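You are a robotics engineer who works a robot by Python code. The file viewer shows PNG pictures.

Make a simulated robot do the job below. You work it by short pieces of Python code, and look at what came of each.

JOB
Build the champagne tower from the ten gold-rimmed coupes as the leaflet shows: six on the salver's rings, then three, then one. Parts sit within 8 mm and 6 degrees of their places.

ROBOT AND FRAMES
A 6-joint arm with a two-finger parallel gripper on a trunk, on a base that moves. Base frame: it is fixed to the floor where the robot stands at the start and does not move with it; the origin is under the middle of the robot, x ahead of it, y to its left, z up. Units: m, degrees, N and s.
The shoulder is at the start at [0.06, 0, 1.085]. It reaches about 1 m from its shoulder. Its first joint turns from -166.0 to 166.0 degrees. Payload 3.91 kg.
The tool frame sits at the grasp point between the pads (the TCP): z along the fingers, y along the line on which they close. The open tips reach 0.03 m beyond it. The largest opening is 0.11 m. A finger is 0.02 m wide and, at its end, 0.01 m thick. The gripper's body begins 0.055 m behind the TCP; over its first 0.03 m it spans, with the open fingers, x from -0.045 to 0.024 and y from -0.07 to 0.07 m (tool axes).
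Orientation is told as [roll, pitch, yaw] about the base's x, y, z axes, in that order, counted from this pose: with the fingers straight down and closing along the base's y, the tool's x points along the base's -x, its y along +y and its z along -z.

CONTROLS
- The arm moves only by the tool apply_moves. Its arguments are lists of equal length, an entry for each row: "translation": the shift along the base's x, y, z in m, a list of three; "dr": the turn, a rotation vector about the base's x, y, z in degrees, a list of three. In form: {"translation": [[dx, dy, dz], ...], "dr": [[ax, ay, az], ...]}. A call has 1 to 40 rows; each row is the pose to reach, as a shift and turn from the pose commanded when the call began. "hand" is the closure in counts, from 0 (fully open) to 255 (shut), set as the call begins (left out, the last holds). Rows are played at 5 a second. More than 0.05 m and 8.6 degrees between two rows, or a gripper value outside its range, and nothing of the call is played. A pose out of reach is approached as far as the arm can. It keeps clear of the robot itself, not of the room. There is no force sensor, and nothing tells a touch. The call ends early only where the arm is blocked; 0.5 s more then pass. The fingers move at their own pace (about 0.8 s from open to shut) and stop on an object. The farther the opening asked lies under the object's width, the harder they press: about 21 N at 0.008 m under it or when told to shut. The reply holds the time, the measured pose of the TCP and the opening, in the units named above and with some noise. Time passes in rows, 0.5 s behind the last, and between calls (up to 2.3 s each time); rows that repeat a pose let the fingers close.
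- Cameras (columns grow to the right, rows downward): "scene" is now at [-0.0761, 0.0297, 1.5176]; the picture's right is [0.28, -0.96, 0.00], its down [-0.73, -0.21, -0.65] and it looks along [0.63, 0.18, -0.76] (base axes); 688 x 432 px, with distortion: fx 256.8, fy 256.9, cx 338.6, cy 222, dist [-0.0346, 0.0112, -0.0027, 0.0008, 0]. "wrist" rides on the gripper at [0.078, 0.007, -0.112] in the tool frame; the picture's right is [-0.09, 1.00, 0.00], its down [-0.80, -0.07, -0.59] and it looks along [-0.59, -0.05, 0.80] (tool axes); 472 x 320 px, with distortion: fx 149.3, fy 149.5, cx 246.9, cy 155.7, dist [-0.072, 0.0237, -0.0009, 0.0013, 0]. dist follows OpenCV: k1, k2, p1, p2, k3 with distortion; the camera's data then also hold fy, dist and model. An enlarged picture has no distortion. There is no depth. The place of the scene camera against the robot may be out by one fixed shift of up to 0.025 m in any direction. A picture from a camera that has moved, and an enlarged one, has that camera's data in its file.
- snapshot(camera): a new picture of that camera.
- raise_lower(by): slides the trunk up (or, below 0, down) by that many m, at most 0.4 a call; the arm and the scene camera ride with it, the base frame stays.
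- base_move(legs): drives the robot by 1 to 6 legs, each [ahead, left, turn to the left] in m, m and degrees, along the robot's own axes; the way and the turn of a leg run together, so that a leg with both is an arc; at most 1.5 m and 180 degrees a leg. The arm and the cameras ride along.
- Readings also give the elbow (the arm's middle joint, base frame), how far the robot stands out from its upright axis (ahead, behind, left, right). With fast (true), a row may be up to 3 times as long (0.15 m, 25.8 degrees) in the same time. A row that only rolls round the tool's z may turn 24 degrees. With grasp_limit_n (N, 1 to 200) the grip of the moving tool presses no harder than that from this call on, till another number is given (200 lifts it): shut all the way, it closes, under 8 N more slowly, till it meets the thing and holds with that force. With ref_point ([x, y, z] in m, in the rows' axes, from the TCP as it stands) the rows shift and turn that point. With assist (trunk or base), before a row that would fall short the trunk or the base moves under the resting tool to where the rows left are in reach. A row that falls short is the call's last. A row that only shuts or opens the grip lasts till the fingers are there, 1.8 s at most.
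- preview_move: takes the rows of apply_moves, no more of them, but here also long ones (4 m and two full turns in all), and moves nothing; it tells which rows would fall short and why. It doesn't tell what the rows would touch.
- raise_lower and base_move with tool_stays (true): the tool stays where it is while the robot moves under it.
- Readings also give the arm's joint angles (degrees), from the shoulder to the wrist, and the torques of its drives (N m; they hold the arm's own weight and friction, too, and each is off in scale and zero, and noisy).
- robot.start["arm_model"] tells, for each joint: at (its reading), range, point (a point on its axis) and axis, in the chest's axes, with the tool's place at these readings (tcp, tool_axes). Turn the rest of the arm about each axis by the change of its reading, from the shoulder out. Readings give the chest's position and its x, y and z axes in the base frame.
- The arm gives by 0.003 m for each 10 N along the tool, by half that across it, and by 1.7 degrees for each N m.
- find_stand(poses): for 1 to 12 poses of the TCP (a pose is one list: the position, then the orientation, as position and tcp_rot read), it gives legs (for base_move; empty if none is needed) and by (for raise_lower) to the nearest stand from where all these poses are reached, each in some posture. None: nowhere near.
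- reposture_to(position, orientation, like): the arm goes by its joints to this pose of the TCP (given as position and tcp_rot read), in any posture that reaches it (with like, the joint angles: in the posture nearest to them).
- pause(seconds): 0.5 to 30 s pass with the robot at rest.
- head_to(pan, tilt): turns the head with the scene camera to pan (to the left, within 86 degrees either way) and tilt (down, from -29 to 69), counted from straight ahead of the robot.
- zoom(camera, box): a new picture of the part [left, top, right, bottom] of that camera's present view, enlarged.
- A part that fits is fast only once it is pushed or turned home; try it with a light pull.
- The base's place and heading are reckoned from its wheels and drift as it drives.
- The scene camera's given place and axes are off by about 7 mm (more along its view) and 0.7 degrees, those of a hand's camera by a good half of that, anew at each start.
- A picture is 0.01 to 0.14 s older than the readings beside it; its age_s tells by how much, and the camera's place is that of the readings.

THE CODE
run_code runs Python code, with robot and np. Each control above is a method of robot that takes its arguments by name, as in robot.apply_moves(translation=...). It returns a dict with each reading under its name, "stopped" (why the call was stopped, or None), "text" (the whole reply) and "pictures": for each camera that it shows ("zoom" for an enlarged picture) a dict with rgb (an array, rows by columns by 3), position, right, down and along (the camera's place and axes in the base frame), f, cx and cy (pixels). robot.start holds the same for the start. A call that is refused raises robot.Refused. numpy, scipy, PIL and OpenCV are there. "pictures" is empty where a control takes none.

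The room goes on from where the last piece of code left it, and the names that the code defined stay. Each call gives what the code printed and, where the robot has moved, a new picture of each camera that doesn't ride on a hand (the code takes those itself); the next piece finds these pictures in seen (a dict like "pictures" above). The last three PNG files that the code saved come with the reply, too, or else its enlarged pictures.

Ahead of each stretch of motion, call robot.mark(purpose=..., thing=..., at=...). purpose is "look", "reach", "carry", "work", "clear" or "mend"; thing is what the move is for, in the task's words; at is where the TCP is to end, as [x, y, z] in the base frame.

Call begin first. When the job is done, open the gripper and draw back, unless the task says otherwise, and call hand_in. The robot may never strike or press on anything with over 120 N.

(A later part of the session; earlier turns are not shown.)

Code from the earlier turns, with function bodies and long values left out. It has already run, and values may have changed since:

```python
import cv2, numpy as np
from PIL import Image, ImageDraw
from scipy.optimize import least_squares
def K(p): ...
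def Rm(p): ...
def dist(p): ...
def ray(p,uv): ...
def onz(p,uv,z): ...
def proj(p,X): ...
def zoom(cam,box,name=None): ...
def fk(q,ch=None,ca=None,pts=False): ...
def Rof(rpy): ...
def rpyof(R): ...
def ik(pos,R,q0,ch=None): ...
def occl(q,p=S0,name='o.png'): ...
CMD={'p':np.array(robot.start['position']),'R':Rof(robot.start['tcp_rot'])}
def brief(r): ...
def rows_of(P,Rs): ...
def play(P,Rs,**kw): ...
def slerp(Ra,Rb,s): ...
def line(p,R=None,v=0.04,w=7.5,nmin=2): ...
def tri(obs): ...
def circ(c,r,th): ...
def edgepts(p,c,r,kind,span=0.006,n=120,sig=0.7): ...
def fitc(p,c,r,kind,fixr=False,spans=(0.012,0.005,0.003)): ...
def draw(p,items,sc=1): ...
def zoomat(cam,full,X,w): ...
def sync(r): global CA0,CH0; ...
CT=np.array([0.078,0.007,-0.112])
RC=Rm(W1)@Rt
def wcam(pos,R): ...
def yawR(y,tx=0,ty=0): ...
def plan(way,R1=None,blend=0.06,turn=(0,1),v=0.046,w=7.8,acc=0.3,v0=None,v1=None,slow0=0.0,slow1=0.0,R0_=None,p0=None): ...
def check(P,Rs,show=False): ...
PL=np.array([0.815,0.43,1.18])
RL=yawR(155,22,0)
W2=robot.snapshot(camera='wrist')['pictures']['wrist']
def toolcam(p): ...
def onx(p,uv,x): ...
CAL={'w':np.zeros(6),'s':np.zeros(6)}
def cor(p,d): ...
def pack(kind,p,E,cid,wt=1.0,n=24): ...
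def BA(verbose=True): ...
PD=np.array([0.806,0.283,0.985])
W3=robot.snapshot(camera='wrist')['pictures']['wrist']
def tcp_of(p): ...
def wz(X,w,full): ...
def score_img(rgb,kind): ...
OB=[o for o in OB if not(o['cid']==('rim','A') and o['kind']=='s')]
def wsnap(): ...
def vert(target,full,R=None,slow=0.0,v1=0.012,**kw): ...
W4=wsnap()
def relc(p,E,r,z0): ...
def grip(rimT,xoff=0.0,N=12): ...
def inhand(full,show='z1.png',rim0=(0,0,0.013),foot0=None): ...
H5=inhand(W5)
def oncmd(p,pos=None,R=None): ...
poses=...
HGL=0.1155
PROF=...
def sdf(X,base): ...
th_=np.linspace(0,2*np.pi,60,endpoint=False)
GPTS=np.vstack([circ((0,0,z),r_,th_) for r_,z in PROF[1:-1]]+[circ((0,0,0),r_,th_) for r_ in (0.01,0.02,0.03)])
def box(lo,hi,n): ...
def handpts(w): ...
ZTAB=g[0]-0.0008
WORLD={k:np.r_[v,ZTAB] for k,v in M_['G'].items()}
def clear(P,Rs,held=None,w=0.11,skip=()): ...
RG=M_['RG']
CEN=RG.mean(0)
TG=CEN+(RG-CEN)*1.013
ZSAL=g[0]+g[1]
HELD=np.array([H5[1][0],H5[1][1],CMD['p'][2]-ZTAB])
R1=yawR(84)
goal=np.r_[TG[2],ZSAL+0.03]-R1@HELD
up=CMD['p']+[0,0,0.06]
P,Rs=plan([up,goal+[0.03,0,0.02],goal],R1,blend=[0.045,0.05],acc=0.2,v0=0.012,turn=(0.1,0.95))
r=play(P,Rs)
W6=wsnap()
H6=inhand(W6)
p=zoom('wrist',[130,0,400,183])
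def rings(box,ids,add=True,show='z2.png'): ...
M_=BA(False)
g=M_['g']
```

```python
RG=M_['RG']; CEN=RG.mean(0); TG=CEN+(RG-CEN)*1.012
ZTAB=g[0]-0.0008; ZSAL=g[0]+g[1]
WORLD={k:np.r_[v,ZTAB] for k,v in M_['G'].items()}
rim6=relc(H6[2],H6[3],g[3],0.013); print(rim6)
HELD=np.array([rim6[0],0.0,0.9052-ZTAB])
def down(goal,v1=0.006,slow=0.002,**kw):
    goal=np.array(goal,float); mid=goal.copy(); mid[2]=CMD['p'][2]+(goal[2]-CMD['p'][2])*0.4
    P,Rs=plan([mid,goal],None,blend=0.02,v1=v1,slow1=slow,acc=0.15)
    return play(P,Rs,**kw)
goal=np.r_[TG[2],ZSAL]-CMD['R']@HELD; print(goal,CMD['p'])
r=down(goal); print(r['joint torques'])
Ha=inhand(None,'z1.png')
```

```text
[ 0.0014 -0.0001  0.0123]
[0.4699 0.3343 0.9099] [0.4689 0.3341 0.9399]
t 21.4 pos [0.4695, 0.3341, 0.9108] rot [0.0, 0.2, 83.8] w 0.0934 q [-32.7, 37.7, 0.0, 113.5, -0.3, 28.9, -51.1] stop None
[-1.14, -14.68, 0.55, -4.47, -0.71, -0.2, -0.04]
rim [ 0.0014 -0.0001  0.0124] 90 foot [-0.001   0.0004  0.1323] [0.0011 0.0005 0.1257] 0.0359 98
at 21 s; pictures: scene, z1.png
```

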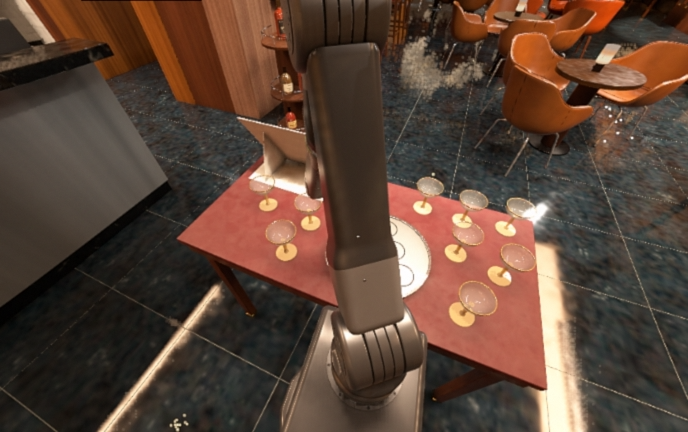

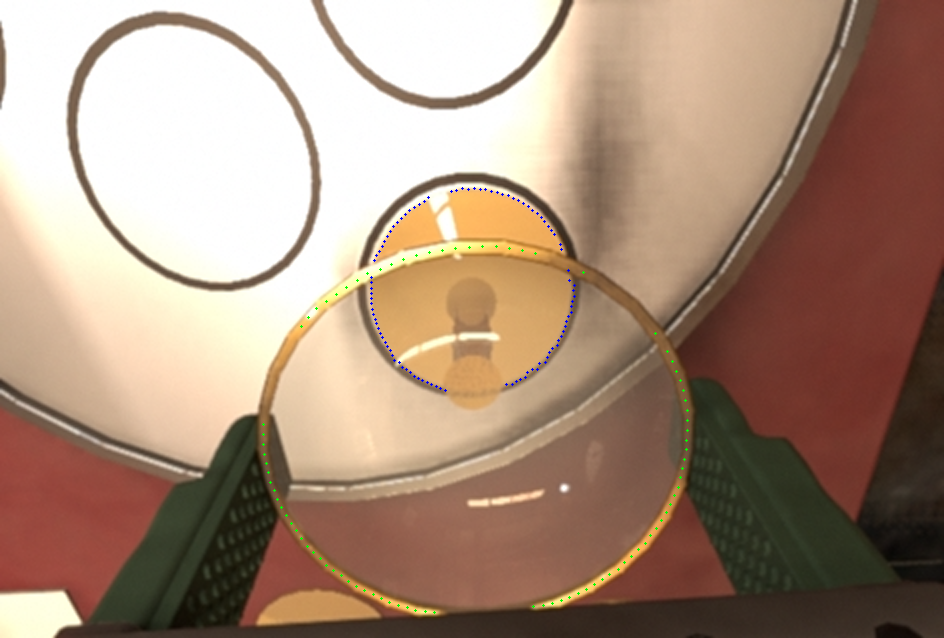

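```python
robot.mark(purpose='clear',thing='coupe 1',at=(CMD['p']+[0,0,0.05]).round(4).tolist())
r=play([CMD['p']],[CMD['R']],hand=0)
Hb=inhand(None,'z1.png')
print('moved (tool mm)',(Hb[0]-Ha[0])*1e3)
print(r['joint torques'])
```

```text
t 22.1 pos [0.4693, 0.3335, 0.9105] rot [0.0, 0.2, 83.8] w 0.11 q [-32.8, 37.8, 0.0, 113.5, -0.3, 28.8, -51.0] stop None
rim [ 0.0015 -0.0001  0.012 ] 80 foot [-0.0007  0.0001  0.1303] [0.0009 0.0001 0.1253] 0.0361 93
moved (tool mm) [ 0.0445 -0.0039 -0.3708]
[-0.08, -14.07, 0.69, -4.68, -0.49, 0.0, -0.05]
at 22 s; pictures: scene, z1.png
```

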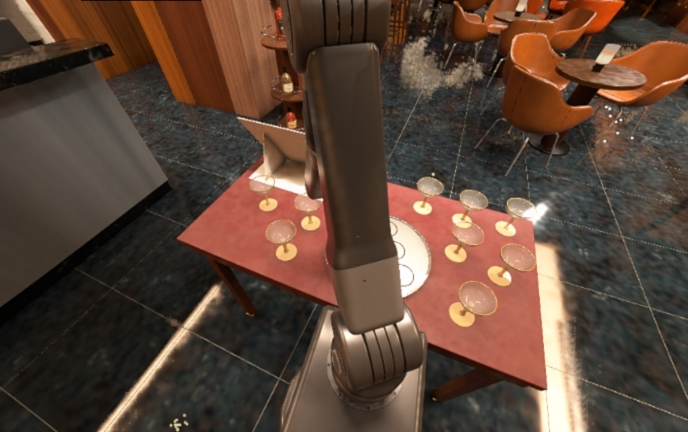

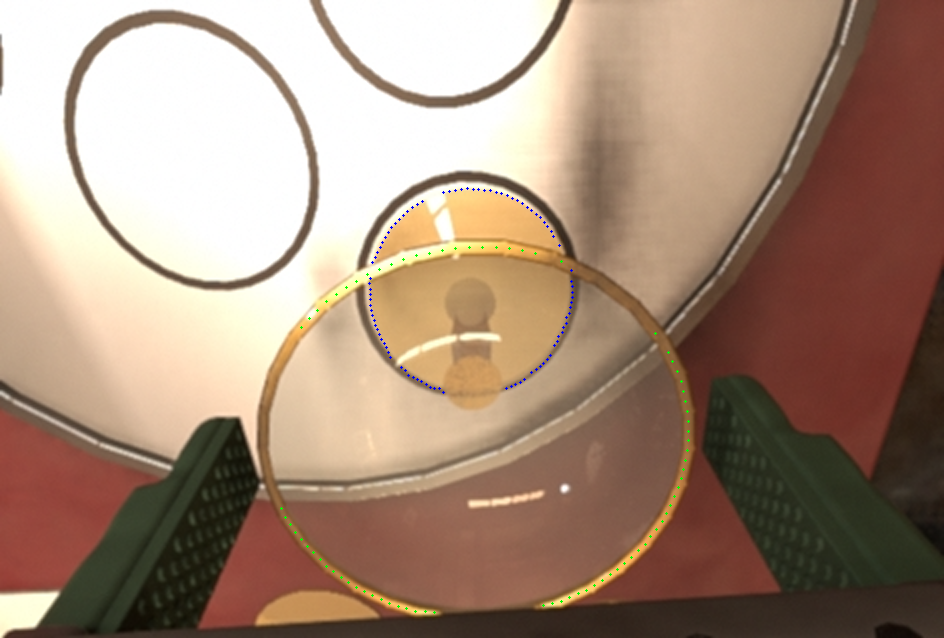

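```python
def settle(k,H):
    c=CMD['p']+CMD['R']@H[0]; WORLD[k]=np.r_[c[:2],c[2]-(g[2]+0.0008)]; print(k,'now at',WORLD[k],'rim z',c[2])
settle('D',Hb); print('off ring mm',(WORLD['D'][:2]-RG[2])*1e3)
ZR_T=0.8932; DEP=0.0122
def reachplan(k,yaw,dep=DEP,xoff=0.0,lift=0.055,over=0.06,via=None,**kw):
    R=yawR(yaw); goal=np.r_[WORLD[k][:2],ZR_T+dep]-R@np.array([xoff,0,0])
    a=CMD['p']+[0,0,lift]; b=goal+[0,0,over]
    way=[a]+([] if via is None else [np.array(v) for v in via])+[b,goal]
    L=np.sum(np.linalg.norm(np.diff([CMD['p']]+way,axis=0),axis=1))
    P,Rs=plan(way,R,blend=[0.033]+([] if via is None else [0.1]*len(via))+[0.035],v0=0.014,slow0=0.005,v1=0.012,slow1=0.012,acc=0.22,turn=(0.035/L,1-0.04/L))
    check(P,Rs); clear(P,Rs,None,0.11,**kw); return P,Rs,goal
P,Rs,goal=reachplan('E',70); print(np.array(P))
```

```text
D now at [0.4698 0.3329 0.7838] rim z 0.8978826758269264
off ring mm [-0.4428  1.1342]
15 rows; ik err 0.0 q min [-33.  31.   0.  57.   0.  30. -74.] max [  3.  62.   0. 113.   0.  64. -52.] step [6. 4. 0. 8. 0. 5. 4.]
every row is in reach
clearance [(('hand', 'D'), (0.0075, 1)), (('hand', 'E'), (0.0076, 15)), (('hand', 'F'), (0.0959, 15)), (('hand', 'B'), (0.1071, 1)), (('hand', 'C'), (0.1222, 1))]
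[[0.4699 0.3343 0.916 ]
 [0.4699 0.3343 0.9322]
 [0.4763 0.3293 0.9565]
 [0.5033 0.3082 0.9649]
 [0.5387 0.2805 0.965 ]
 [0.5749 0.2522 0.9651]
 [0.6111 0.2238 0.9651]
 [0.6472 0.1955 0.9652]
 [0.6834 0.1672 0.9652]
 [0.7196 0.1389 0.9653]
 [0.7538 0.1121 0.965 ]
 [0.774  0.0963 0.9461]
 [0.7758 0.0948 0.9244]
 [0.7758 0.0948 0.9116]
 [0.7758 0.0948 0.9054]]
at 22 s; pictures: scene
```

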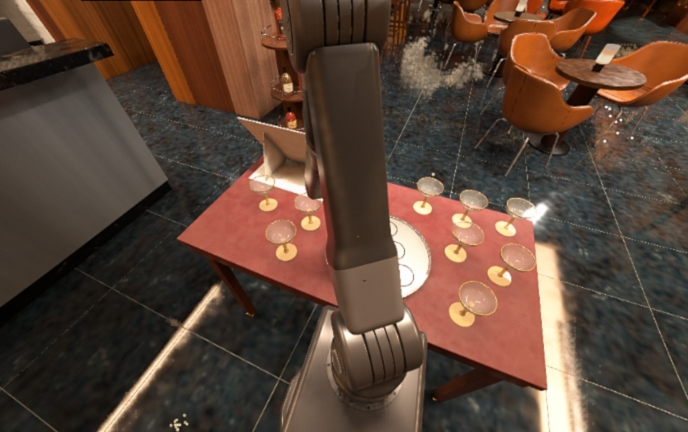

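```python
def reachplan(k,yaw,dep=DEP,xoff=0.0,lift=0.065,over=0.08,via=None,**kw):
    R=yawR(yaw); goal=np.r_[WORLD[k][:2],ZR_T+dep]-R@np.array([xoff,0,0])
    a=CMD['p']+[0,0,lift]; b=goal+[0,0,over]
    way=[a]+([] if via is None else [np.array(v) for v in via])+[b,goal]
    L=np.sum(np.linalg.norm(np.diff([CMD['p']]+way,axis=0),axis=1))
    P,Rs=plan(way,R,blend=[0.04]+([] if via is None else [0.1]*len(via))+[0.04],v0=0.014,slow0=0.005,v1=0.011,slow1=0.025,acc=0.22,turn=(0.04/L,1-0.055/L))
    check(P,Rs); clear(P,Rs,None,0.11,**kw); return P,Rs,goal
P,Rs,goal=reachplan('E',70); print(np.array(P)[-6:])
robot.mark(purpose='reach',thing='coupe 2',at=goal.round(4).tolist())
r=play(P,Rs)
Hc=inhand(None,'z1.png'); print('rim in world',CMD['p']+CMD['R']@Hc[0])
```

```text
17 rows; ik err 0.0 q min [-33.  30.   0.  57.   0.  30. -74.] max [  3.  62.   0. 113.   0.  67. -52.] step [6. 5. 0. 8. 0. 5. 4.]
every row is in reach
clearance [(('hand', 'D'), (0.0075, 1)), (('hand', 'E'), (0.0076, 17)), (('hand', 'F'), (0.0959, 17)), (('hand', 'B'), (0.107, 1)), (('hand', 'C'), (0.1221, 1))]
[[0.7682 0.1008 0.9748]
 [0.7758 0.0949 0.9486]
 [0.7758 0.0948 0.9326]
 [0.7758 0.0948 0.9219]
 [0.7758 0.0948 0.9112]
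 [0.7758 0.0948 0.9054]]
t 26.0 pos [0.776, 0.0937, 0.9064] rot [0.3, 0.0, 70.2] w 0.11 q [3.4, 61.7, 0.0, 57.6, 0.1, 60.9, -73.8] stop None
rim [0.0001 0.0001 0.0133] 100 foot [ 0.0003 -0.0004  0.1263] [ 0.0002 -0.0004  0.1266] 0.0369 98
rim in world [0.7757 0.0947 0.8921]
at 26 s; pictures: scene, z1.png
```

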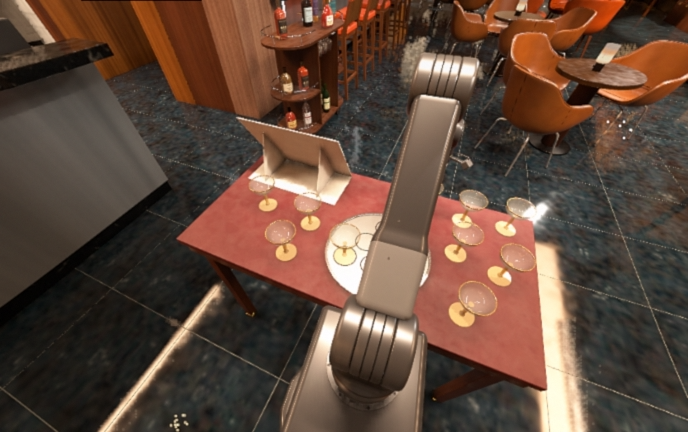

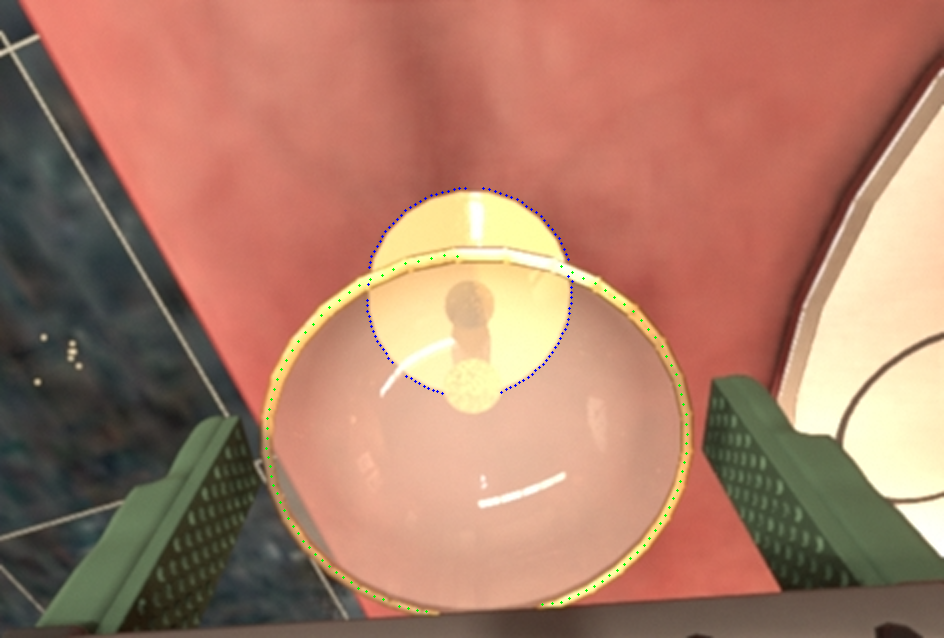

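```python
ZR_S=0.8980; HR=g[2]+0.0008   # rim's centre line on the salver; its height over the foot's underside
def carryplan(k,target,zrim,yaw,H,lift=0.06,hover=0.025,via=(),blend=None,app=0.035):
    R=yawR(yaw); held=np.array([H[0][0],H[0][1],H[0][2]+HR])
    final=np.r_[target,zrim]-R@H[0]; goal=final+[0,0,hover]
    way=[CMD['p']+[0,0,lift]]+[np.array(v,float) for v in via]+[goal+[0,0,app],goal]
    L=np.sum(np.linalg.norm(np.diff([CMD['p']]+way,axis=0),axis=1))
    P,Rs=plan(way,R,blend=blend or [0.045]+[0.1]*len(via)+[0.05],acc=0.2,v0=0.012,v1=0.012,turn=(0.03/L,1-0.03/L))
    check(P,Rs); clear(P,Rs,held,0.094,skip=(k,)); return P,Rs,final
r=grip(Hc[0]); Hd=inhand(None,None)
P,Rs,final=carryplan('E',TG[1],ZR_S,65,Hd,app=0.025)
```

```text
t 27.9 pos [0.776, 0.0938, 0.9063] rot [0.1, 0.0, 70.1] w 0.0903 q [3.3, 61.6, 0.0, 57.8, 0.1, 60.6, -73.8] stop None
rim [-0.0002 -0.0001  0.0132] 100 foot [ 0.0001 -0.0001  0.1264] [ 0.0001 -0.0001  0.1265] 0.0369 97
14 rows; ik err 0.0 q min [-18.  29.   0.  57.   0.  30. -74.] max [  3.  62.   0. 119.   0.  64. -47.] step [3. 4. 0. 9. 0. 5. 4.]
every row is in reach
clearance [(('glass', 'D'), (0.0077, 14)), (('hand', 'D'), (0.038, 14)), (('glass', 'F'), (0.0584, 1)), (('hand', 'F'), (0.0954, 2)), (('glass', 'H'), (0.1069, 7))]
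at 28 s; pictures: scene, 094_zoom.png
```

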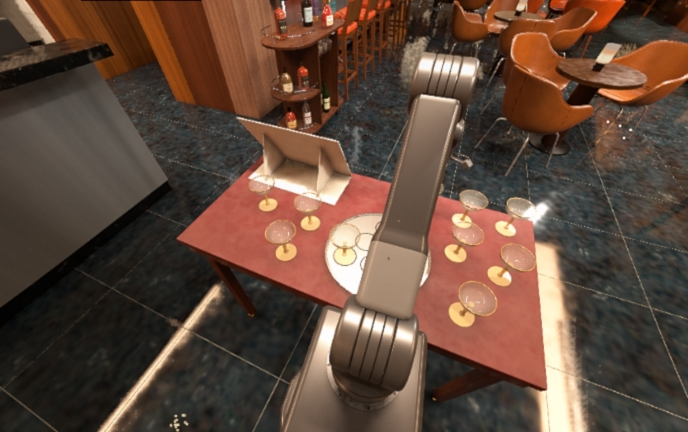

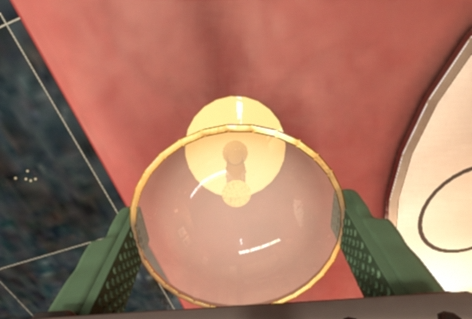

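```python
robot.mark(purpose='carry',thing='coupe 2 to the middle ring of the long row',at=final.round(4).tolist())
r=play(P,Rs)
He=inhand(None,'z1.png')
RRx=rings([110,0,330,149],[0,1,3,5],add=False)
```

```text
t 31.3 pos [0.4579, 0.233, 0.9359] rot [0.2, -0.1, 65.3] w 0.0903 q [-17.9, 31.1, 0.0, 118.7, 0.3, 30.3, -47.9] stop None
rim [-0.0008 -0.0029  0.0119] 56 foot [-0.0024 -0.0001  0.134 ] [0.0005 0.0001 0.1252] 0.0356 99
ring 0 [-0.1668  0.6148] 0.03795 120 7e-05
ring 1 [0.4073 0.1108] 0.03794 105 0.00019
ring 3 [-0.1657 -0.1338] 0.03789 120 8e-05
ring 5 [-0.2062 -0.7803] 0.0379 90 0.00012
at 31 s; pictures: scene, z1.png, z2.png
```

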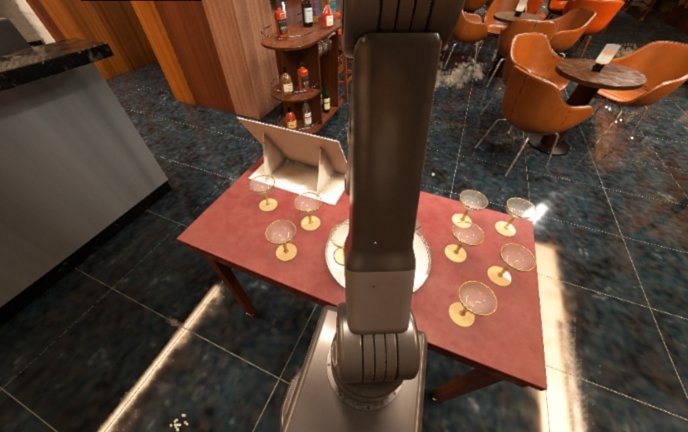

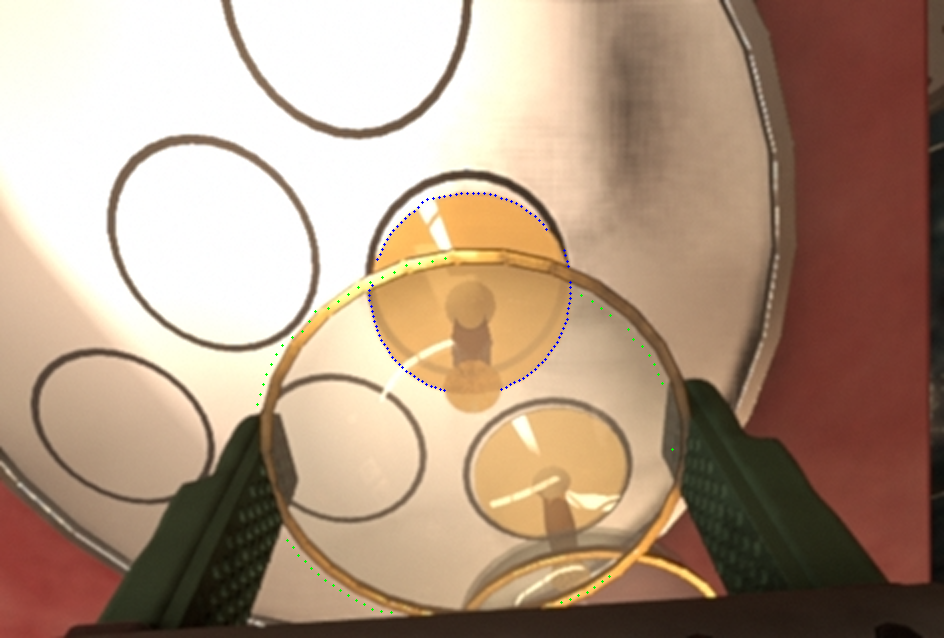

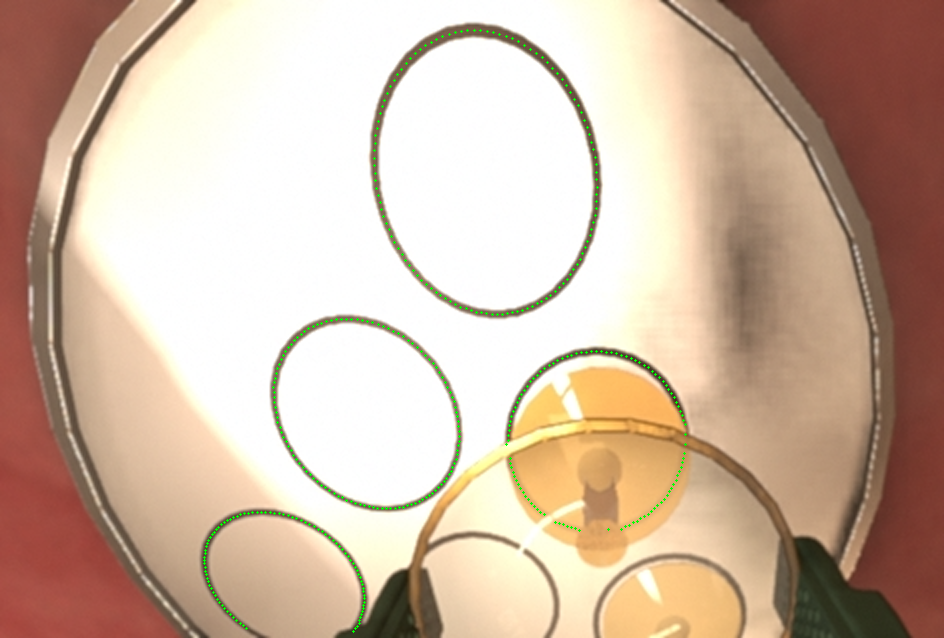

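```python
def fitrim(q,c0,spans=(0.005,0.003)):
    best=None
    for kind in ('bright','gold'):
        try:
            c,rr,E,e=fitc(q,c0,g[3],kind,spans=spans)
            X=onz(q,E,c[2])[:,:2]; sc=(np.abs(np.linalg.norm(X-c[:2],axis=1)-rr)<0.0004).sum()
            if best is None or sc>best[0]: best=(sc,c,rr,E,e,kind)
        except Exception as ex: pass
    return best[1:]
def inhand(full=None,show='z1.png',rim0=(0,0,0.013),foot0=None):
    p=zoom('wrist',[150,45,350,181]); q=cor(toolcam(p),CAL['w'])
    c,rr,E,e,kind=fitrim(q,rim0); a=relc(p,E,g[3],c[2])
    try:
        c2,rf,Ef,e2=fitc(q,[a[0],a[1],a[2]+g[2]] if foot0 is None else foot0,g[4],'foot',spans=(0.008,0.003))
        X=onz(q,Ef,a[2]+g[2])[:,:2]; s=least_squares(lambda x:np.linalg.norm(X-x[:2],axis=1)-x[2],[*c2[:2],g[4]],loss='soft_l1',f_scale=0.0003).x; b2=np.r_[s[:2],a[2]+g[2]]
    except Exception as ex: print('foot fit failed',ex); Ef=np.zeros((0,2)); b2=None; s=[0,0,0]
    print('rim',a,len(E),kind,'foot',b2,round(s[2],4),len(Ef))
    if show: Image.fromarray(draw(p,[(E,(0,255,0)),(Ef,(0,0,255))],2)).save(show)
    return a,b2,p,E,Ef
He=inhand(None,None)
r=down(final+[0.0002,0,-0.0003],v1=0.005,slow=0.004)
Ha=inhand(None,'z1.png')
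```

```text
rim [-0.0002  0.0001  0.0134] 85 gold foot [0.     0.     0.1267] 0.0358 100
t 32.7 pos [0.4586, 0.2335, 0.9115] rot [0.2, 0.0, 65.3] w 0.0903 q [-18.0, 35.5, 0.0, 119.2, 0.3, 25.3, -47.9] stop None
rim [-0.0003  0.      0.0134] 87 gold foot [0.0003 0.0006 0.1267] 0.0361 104
at 33 s; pictures: scene, z1.png
```

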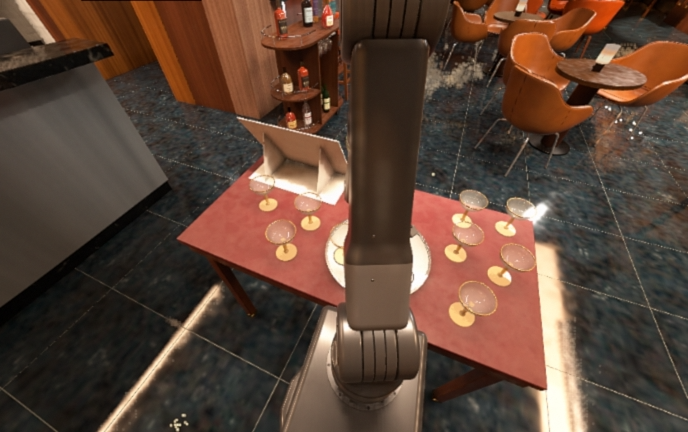

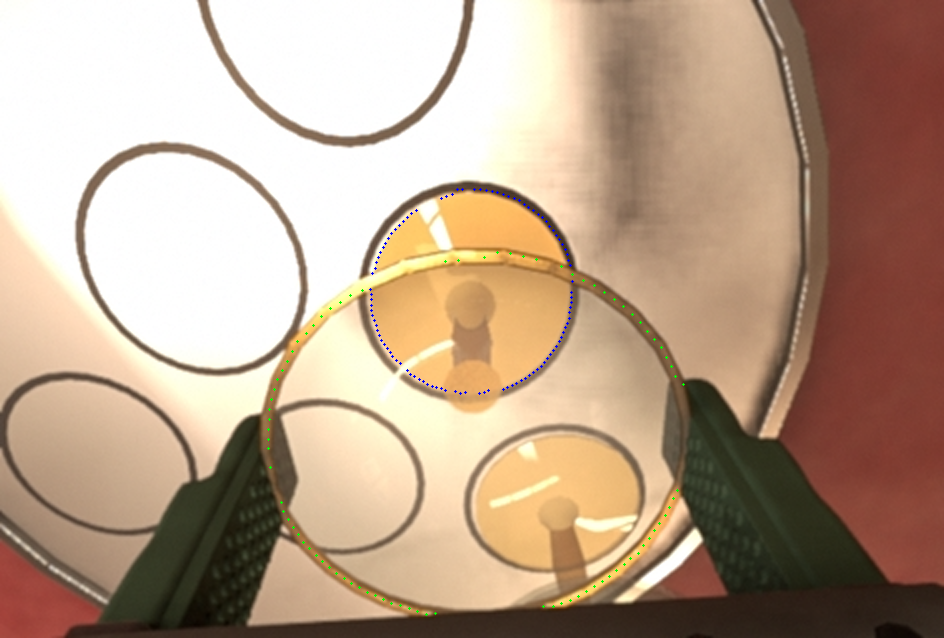

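```python
def release(k,n,hand=0):
    robot.mark(purpose='clear',thing=f'coupe {n}',at=(CMD['p']+[0,0,0.05]).round(4).tolist())
    r=play([CMD['p']],[CMD['R']],hand=hand)
    Hb=inhand(None,'z2.png',rim0=Ha[0]); print('moved (tool mm)',(Hb[0]-Ha[0])*1e3); settle(k,Hb); return Hb
Hb=release('E',2); print('off ring mm',(WORLD['E'][:2]-RG[1])*1e3)
assert np.linalg.norm(Hb[0][:2])<0.003
P,Rs,goal=reachplan('H',58,lift=0.072)
robot.mark(purpose='reach',thing='coupe 3',at=goal.round(4).tolist())
r=play(P,Rs)
Hc=inhand(None,'z1.png'); print('rim in world',CMD['p']+CMD['R']@Hc[0])
```

```text
t 33.5 pos [0.4589, 0.2338, 0.9116] rot [0.2, 0.0, 64.9] w 0.11 q [-18.0, 35.5, 0.0, 119.1, 0.3, 25.5, -47.3] stop None
rim [-0.      0.0003  0.0138] 110 gold foot [0.0004 0.0006 0.1271] 0.0362 101
moved (tool mm) [0.2315 0.2259 0.3922]
E now at [0.4585 0.2355 0.7829] rim z 0.8970191430197972
off ring mm [-0.878   0.1209]
15 rows; ik err 0.0 q min [-18.  25.   0.  87.   0.  26. -78.] max [ 20.  49.   0. 119.   0.  52. -47.] step [7. 4. 0. 6. 0. 5. 6.]
every row is in reach
clearance [(('hand', 'E'), (0.0073, 1)), (('hand', 'H'), (0.0076, 15)), (('hand', 'D'), (0.0391, 2)), (('hand', 'F'), (0.05, 15)), (('hand', 'I'), (0.0901, 13))]
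t 37.5 pos [0.5866, -0.0314, 0.9054] rot [0.1, 0.0, 58.2] w 0.11 q [19.5, 48.6, 0.0, 87.9, 0.1, 43.5, -78.0] stop None
rim [0.0001 0.0003 0.0125] 97 gold foot [0.0006 0.0002 0.1258] 0.0369 100
rim in world [ 0.5859 -0.0308  0.8929]
at 38 s; pictures: scene, z2.png, z1.png
```

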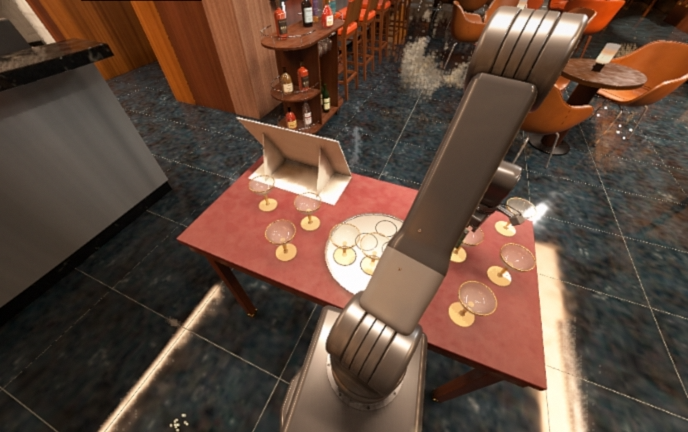

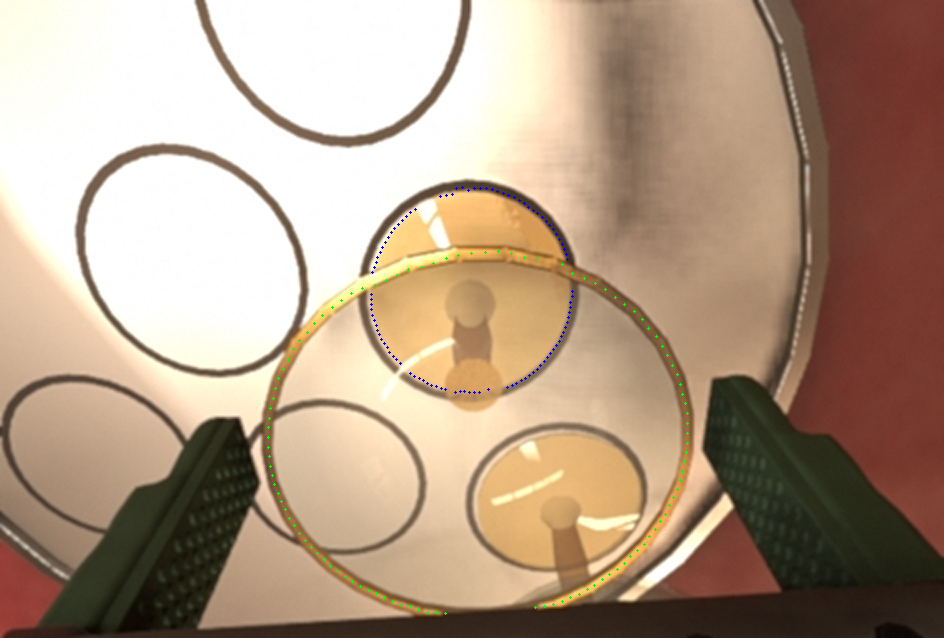

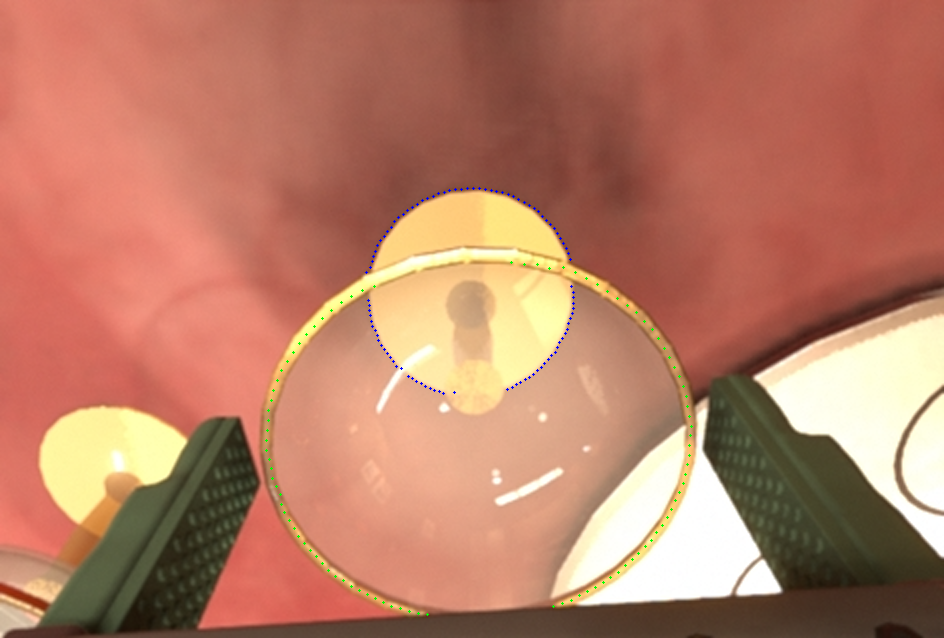

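```python
r=grip(Hc[0]); Hd=inhand(None,None); zpick=CMD['p'][2]
assert 0.088<r['width']<0.096
P,Rs,final=carryplan('H',TG[0],0.8975,58,Hd,app=0.025); print(final,zpick+0.0047)
robot.mark(purpose='carry',thing='coupe 3 to the right ring of the long row',at=final.round(4).tolist())
r=play(P,Rs)
He=inhand(None,'z1.png')
RRx=rings([130,45,350,194],[0,3,4],add=False)
```

```text
t 39.5 pos [0.5867, -0.0314, 0.9059] rot [0.3, 0.1, 58.2] w 0.0925 q [19.4, 48.6, 0.0, 87.9, -0.1, 43.7, -77.7] stop None
rim [ 0.0004 -0.0003  0.0127] 84 bright foot [ 0.0006 -0.0005  0.126 ] 0.0368 101
11 rows; ik err 0.0 q min [ -1.  29.   0.  87.   0.  29. -78.] max [ 20.  48.   0. 120.   0.  48. -58.] step [4. 4. 0. 7. 0. 4. 4.]
every row is in reach
clearance [(('glass', 'E'), (0.0079, 11)), (('hand', 'E'), (0.0315, 11)), (('glass', 'I'), (0.052, 1)), (('hand', 'F'), (0.057, 1)), (('glass', 'F'), (0.0683, 1))]
[0.4476 0.1384 0.9102] 0.9101
t 42.7 pos [0.4453, 0.1386, 0.9338] rot [0.3, 0.1, 58.2] w 0.0925 q [-1.3, 31.1, 0.0, 120.0, 0.0, 29.0, -57.1] stop None
rim [ 0.0005 -0.      0.0126] 82 gold foot [ 0.0004 -0.0005  0.1259] 0.0358 96
ring 0 [ 1.602 -1.585] 0.03833 106 0.00021
ring 3 [ 2.3412 -1.9345] 0.03828 108 0.0001
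ring 4 [ 2.9371 -1.476 ] 0.03835 65 0.00021
at 43 s; pictures: scene, z1.png, z2.png
```

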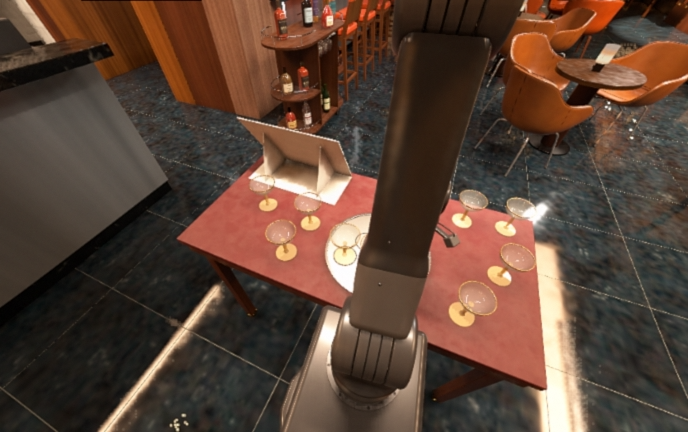

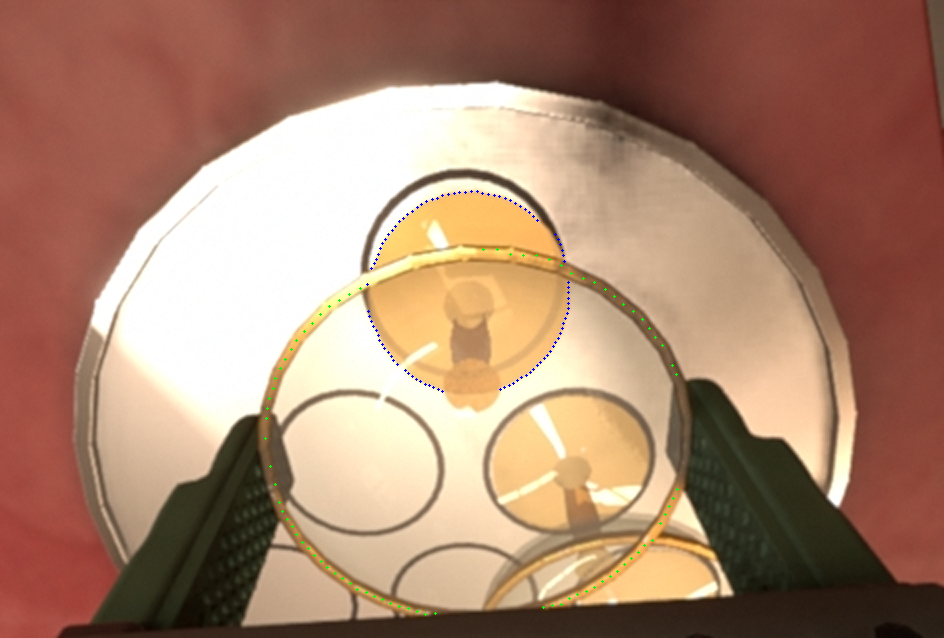

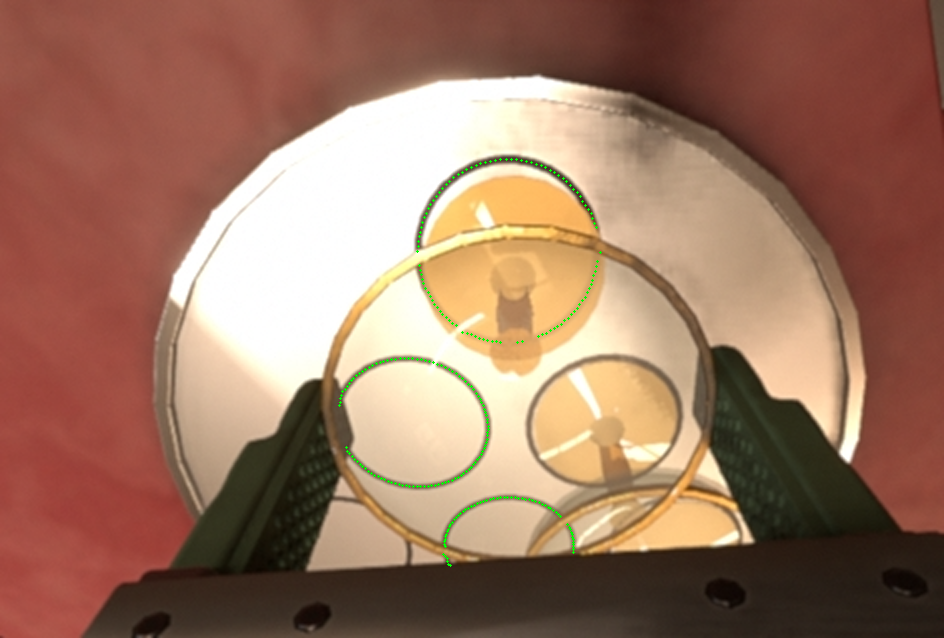

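```python
r=down(final+[0.0011,-0.0012,0.0002],v1=0.005,slow=0.004)
Ha=inhand(None,'z1.png'); RRx=rings([130,45,350,194],[0,3],add=False,show=None)
print('foot vs ring mm',((CMD['p']+CMD['R']@Ha[1])[:2]-RG[0]-RRx[2][0])*1e3)
```

```text
t 43.9 pos [0.4492, 0.1358, 0.9103] rot [0.3, 0.2, 58.2] w 0.0925 q [-0.9, 35.4, 0.0, 120.1, 0.0, 24.7, -57.6] stop None
rim [ 0.0002 -0.0001  0.0129] 88 gold foot [ 0.0007 -0.001   0.1262] 0.0364 107
ring 0 [ 0.4244 -0.8431] 0.03811 117 0.00014
ring 3 [ 0.8726 -1.2711] 0.03816 97 0.00018
foot vs ring mm [ 0.3972 -2.039 ]
at 44 s; pictures: scene, z1.png
```

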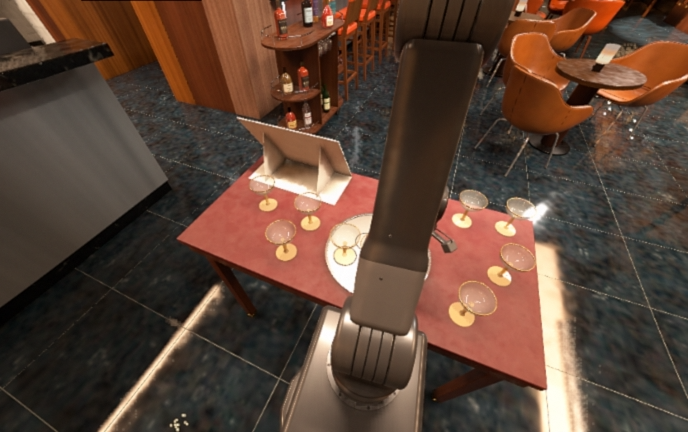

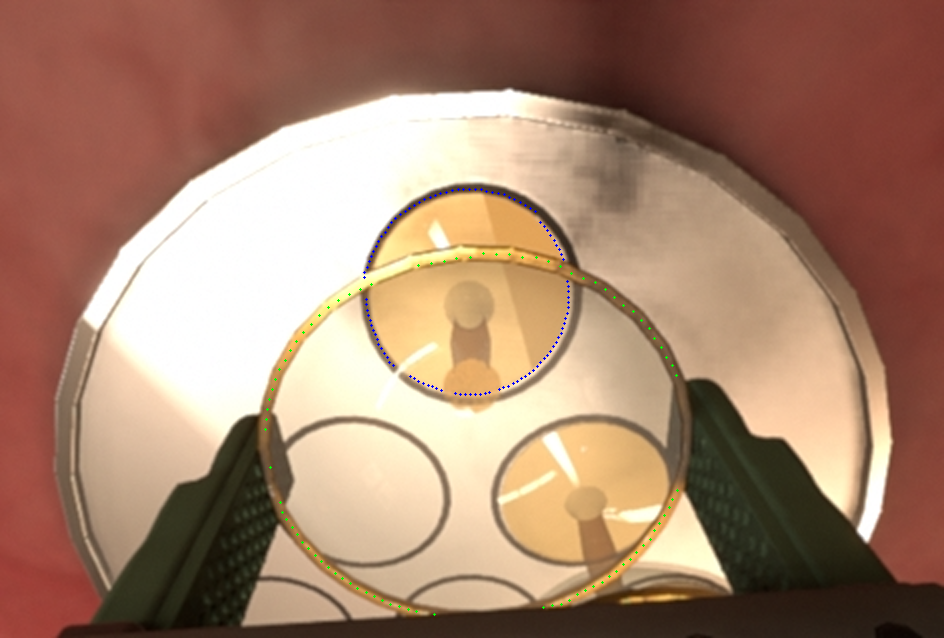

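```python
Hb=release('H',3); WORLD['H'][:2]-=RRx[2][0]*0.7; print('off ring mm',(WORLD['H'][:2]-RG[0])*1e3)
assert np.linalg.norm(Hb[0][:2])<0.003
P,Rs,goal=reachplan('F',15,lift=0.072)
robot.mark(purpose='reach',thing='coupe 4',at=goal.round(4).tolist())
r=play(P,Rs)
Hc=inhand(None,'z1.png'); print('rim in world',CMD['p']+CMD['R']@Hc[0])
```

```text
t 44.7 pos [0.4489, 0.1354, 0.9098] rot [0.3, 0.2, 58.2] w 0.11 q [-0.8, 35.5, 0.0, 120.2, 0.0, 24.6, -57.6] stop None
rim [-0.0001 -0.0002  0.0123] 106 gold foot [ 0.0004 -0.0011  0.1256] 0.0365 108
moved (tool mm) [-0.339  -0.0977 -0.5954]
H now at [0.449  0.1372 0.784 ] rim z 0.8981003017553562
off ring mm [ 0.2519 -1.1815]
16 rows; ik err 0.0 q min [ -1.  26.   0.  53.   0.  26. -58.] max [ 17.  64.   0. 120.   0.  68. -32.] step [ 3.  5.  0. 10.  0.  6.  4.]
every row is in reach
clearance [(('hand', 'H'), (0.0073, 2)), (('hand', 'F'), (0.0076, 14)), (('hand', 'E'), (0.0318, 1)), (('hand', 'G'), (0.0406, 16)), (('hand', 'D'), (0.109, 1))]
t 49.0 pos [0.7492, -0.0564, 0.9059] rot [0.2, 0.0, 15.0] w 0.11 q [16.8, 63.3, 0.0, 54.2, 0.1, 62.4, -32.1] stop None
rim [ 0.0003 -0.0005  0.013 ] 99 bright foot [ 0.0003 -0.0002  0.1263] 0.0368 93
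rim in world [ 0.7472 -0.0561  0.8924]
at 49 s; pictures: scene, z2.png, z1.png
```

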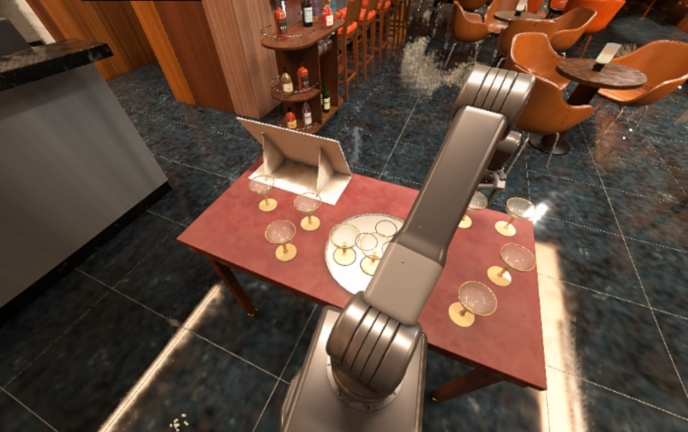

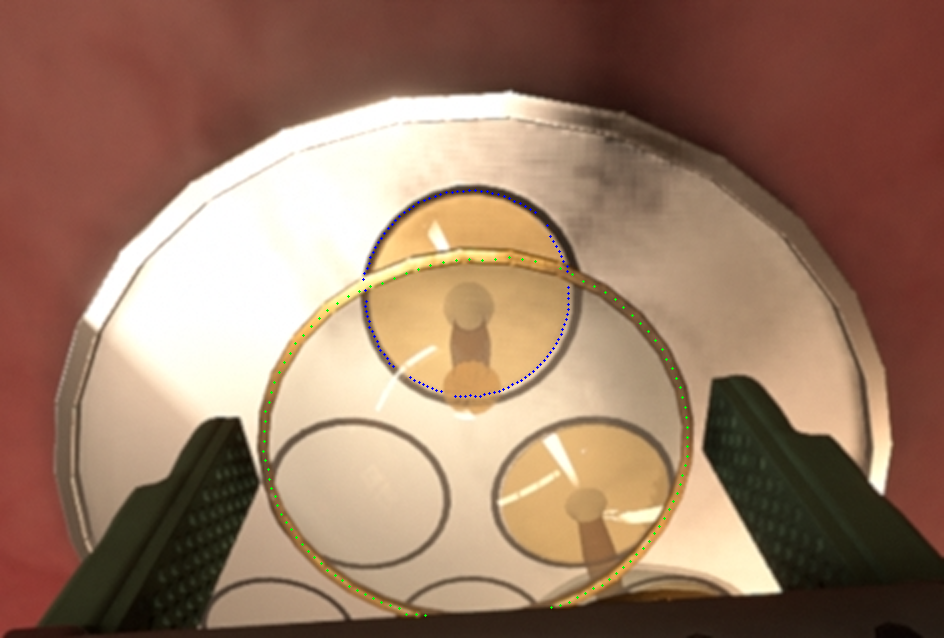

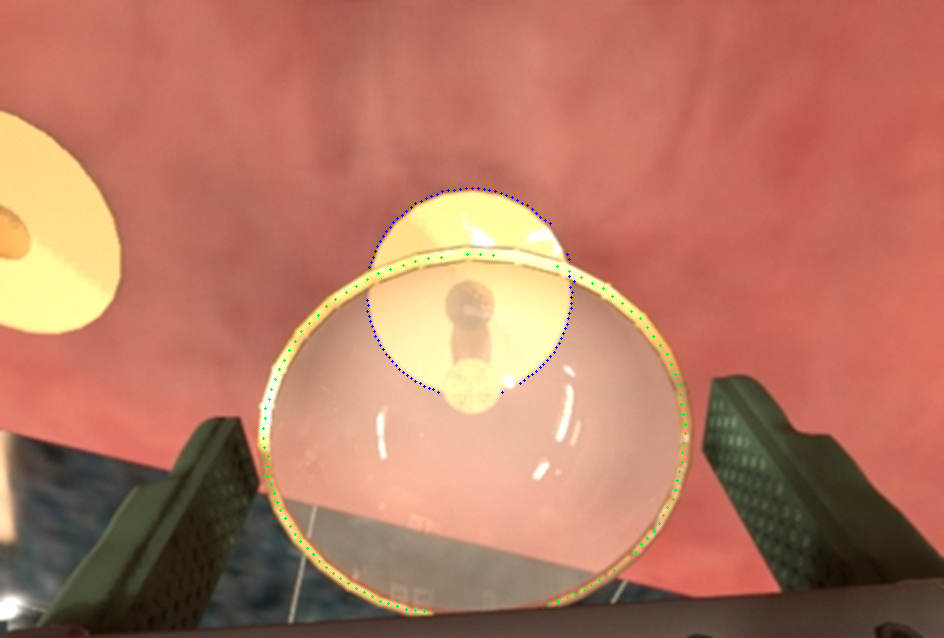

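```python
r=grip(Hc[0]); Hd=inhand(None,None); zpick=CMD['p'][2]
assert 0.088<r['width']<0.096
T4=RG[3]+[0.0008,-0.0012]
P,Rs,final=carryplan('F',T4,0.8975,-6.5,Hd,app=0.025,via=[(0.61,0.145,0.966)]); print(final,zpick+0.0047)
robot.mark(purpose='carry',thing='coupe 4 to the right ring of the second row',at=final.round(4).tolist())
r=play(P,Rs)
He=inhand(None,'z1.png')
RRx=rings([150,45,370,194],[3,4,5],add=False)
```

```text
t 51.1 pos [0.749, -0.0562, 0.906] rot [0.2, 0.4, 15.1] w 0.0928 q [16.8, 63.4, 0.0, 54.0, 0.0, 62.9, -32.0] stop None
rim [-0.0004 -0.0004  0.0129] 96 bright foot [-0.0005 -0.0007  0.1262] 0.0368 93
13 rows; ik err 0.0 q min [ -6.  35.   0.  54.   0.  37. -32.] max [ 17.  63.   0. 106.   0.  66.  12.] step [4. 4. 0. 8. 0. 4. 7.]
every row is in reach
clearance [(('glass', 'H'), (0.0067, 13)), (('glass', 'E'), (0.0086, 13)), (('hand', 'H'), (0.0272, 13)), (('hand', 'E'), (0.0288, 13)), (('hand', 'G'), (0.0484, 1))]
[0.5377 0.177  0.9104] 0.9101
t 54.9 pos [0.5375, 0.1771, 0.9366] rot [0.2, 0.3, -6.4] w 0.0928 q [-6.3, 36.9, 0.0, 105.8, 0.3, 37.5, 12.2] stop None
rim [-0.0004 -0.0004  0.0134] 91 gold foot [-0.0005 -0.0007  0.1267] 0.0358 100
ring 3 [ 1.1022 -1.4975] 0.03802 109 0.00023
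ring 4 [ 1.3675 -1.7103] 0.03799 118 0.0001
ring 5 [ 1.2118 -1.7346] 0.03809 120 9e-05
at 55 s; pictures: scene, z1.png, z2.png
```

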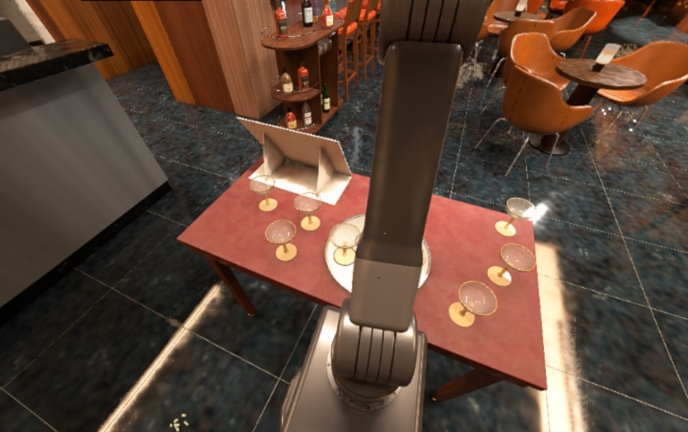

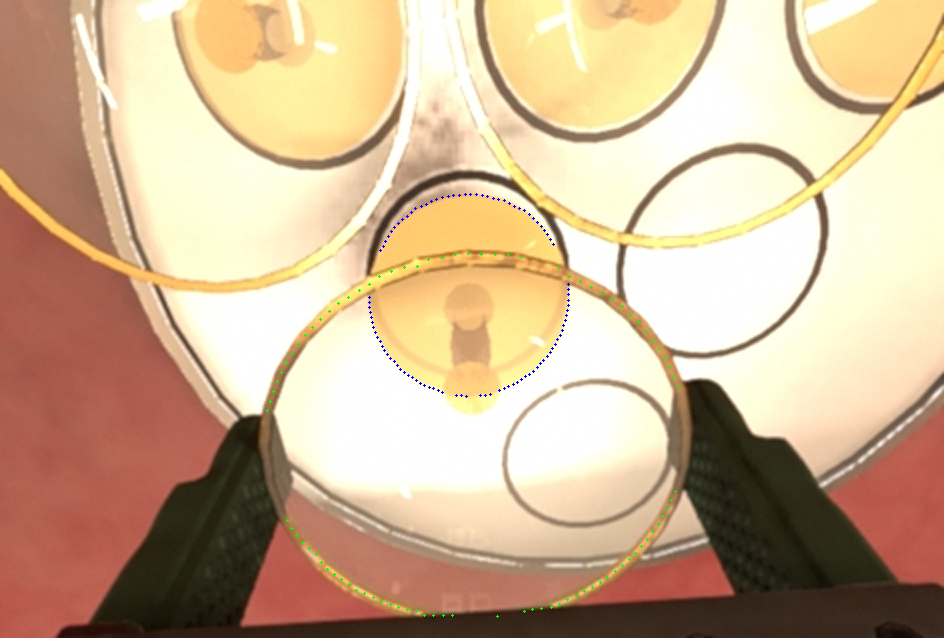

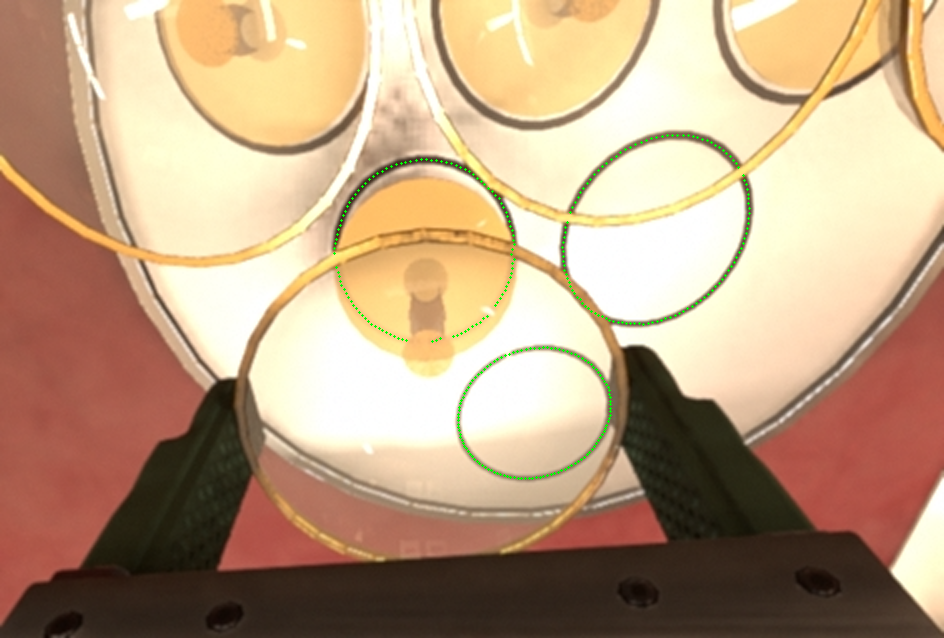

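```python
def rims(keys,box=(60,0,430,250),show='z2.png',z=None):
    p=oncmd(zoom('wrist',box)); pc=cor(p,CAL['w']); out={}; Es=[]
    for k in keys:
        c0=np.r_[WORLD[k][:2],WORLD[k][2]+HR if z is None else z]
        try:
            c,rr,E,e,kind=fitrim(pc,c0); X=onz(pc,E,c0[2])[:,:2]
            s=least_squares(lambda x:np.linalg.norm(X-x,axis=1)-g[3],c[:2],loss='soft_l1',f_scale=0.0003).x
            print(k,'free',((c[:2]-c0[:2])*1e3).round(1),round(rr,4),'fixed r',((s-c0[:2])*1e3).round(1),len(E),kind); out[k]=(s,c[:2],rr); Es.append(E)
        except Exception as ex: print(k,'failed')
    if show: Image.fromarray(draw(p,[(E,(0,255,0)) for E in Es],2)).save(show)
    return out
o=rims(['H','E'],box=(100,0,390,197),z=0.8975)
fin=final+[0.0011,-0.0012,0]; c=(fin+CMD['R']@He[0])[:2]
print({k:round(float(np.linalg.norm(v[0]-c)),4) for k,v in o.items()})
assert min(np.linalg.norm(v[0]-c) for v in o.values())>0.0958
r=down(fin,v1=0.005,slow=0.004)
Ha=inhand(None,'z1.png'); RRx=rings([150,45,370,194],[3,5],add=False,show=None)
print('foot vs ring mm',((CMD['p']+CMD['R']@Ha[1])[:2]-RG[3]-RRx[2][0])*1e3)
```

```text
H free [ 0.5 -1.7] 0.0458 fixed r [ 0.4 -1.7] 66 bright
E free [ 0.8 -1.1] 0.0461 fixed r [ 1.  -1.1] 65 gold
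{'H': 0.0982, 'E': 0.0991}
t 56.1 pos [0.5408, 0.1745, 0.911] rot [0.3, 0.3, -6.4] w 0.0928 q [-6.0, 40.5, 0.0, 105.8, 0.4, 33.8, 11.8] stop None
rim [-0.0004 -0.0004  0.0134] 91 gold foot [-0.0011 -0.0009  0.1267] 0.0363 86
ring 3 [-0.3306 -0.9686] 0.03805 117 0.00017
ring 5 [-0.1708 -1.3052] 0.03807 107 0.0002
foot vs ring mm [ 2.8919 -1.9567]
at 56 s; pictures: scene, z2.png, z1.png
```

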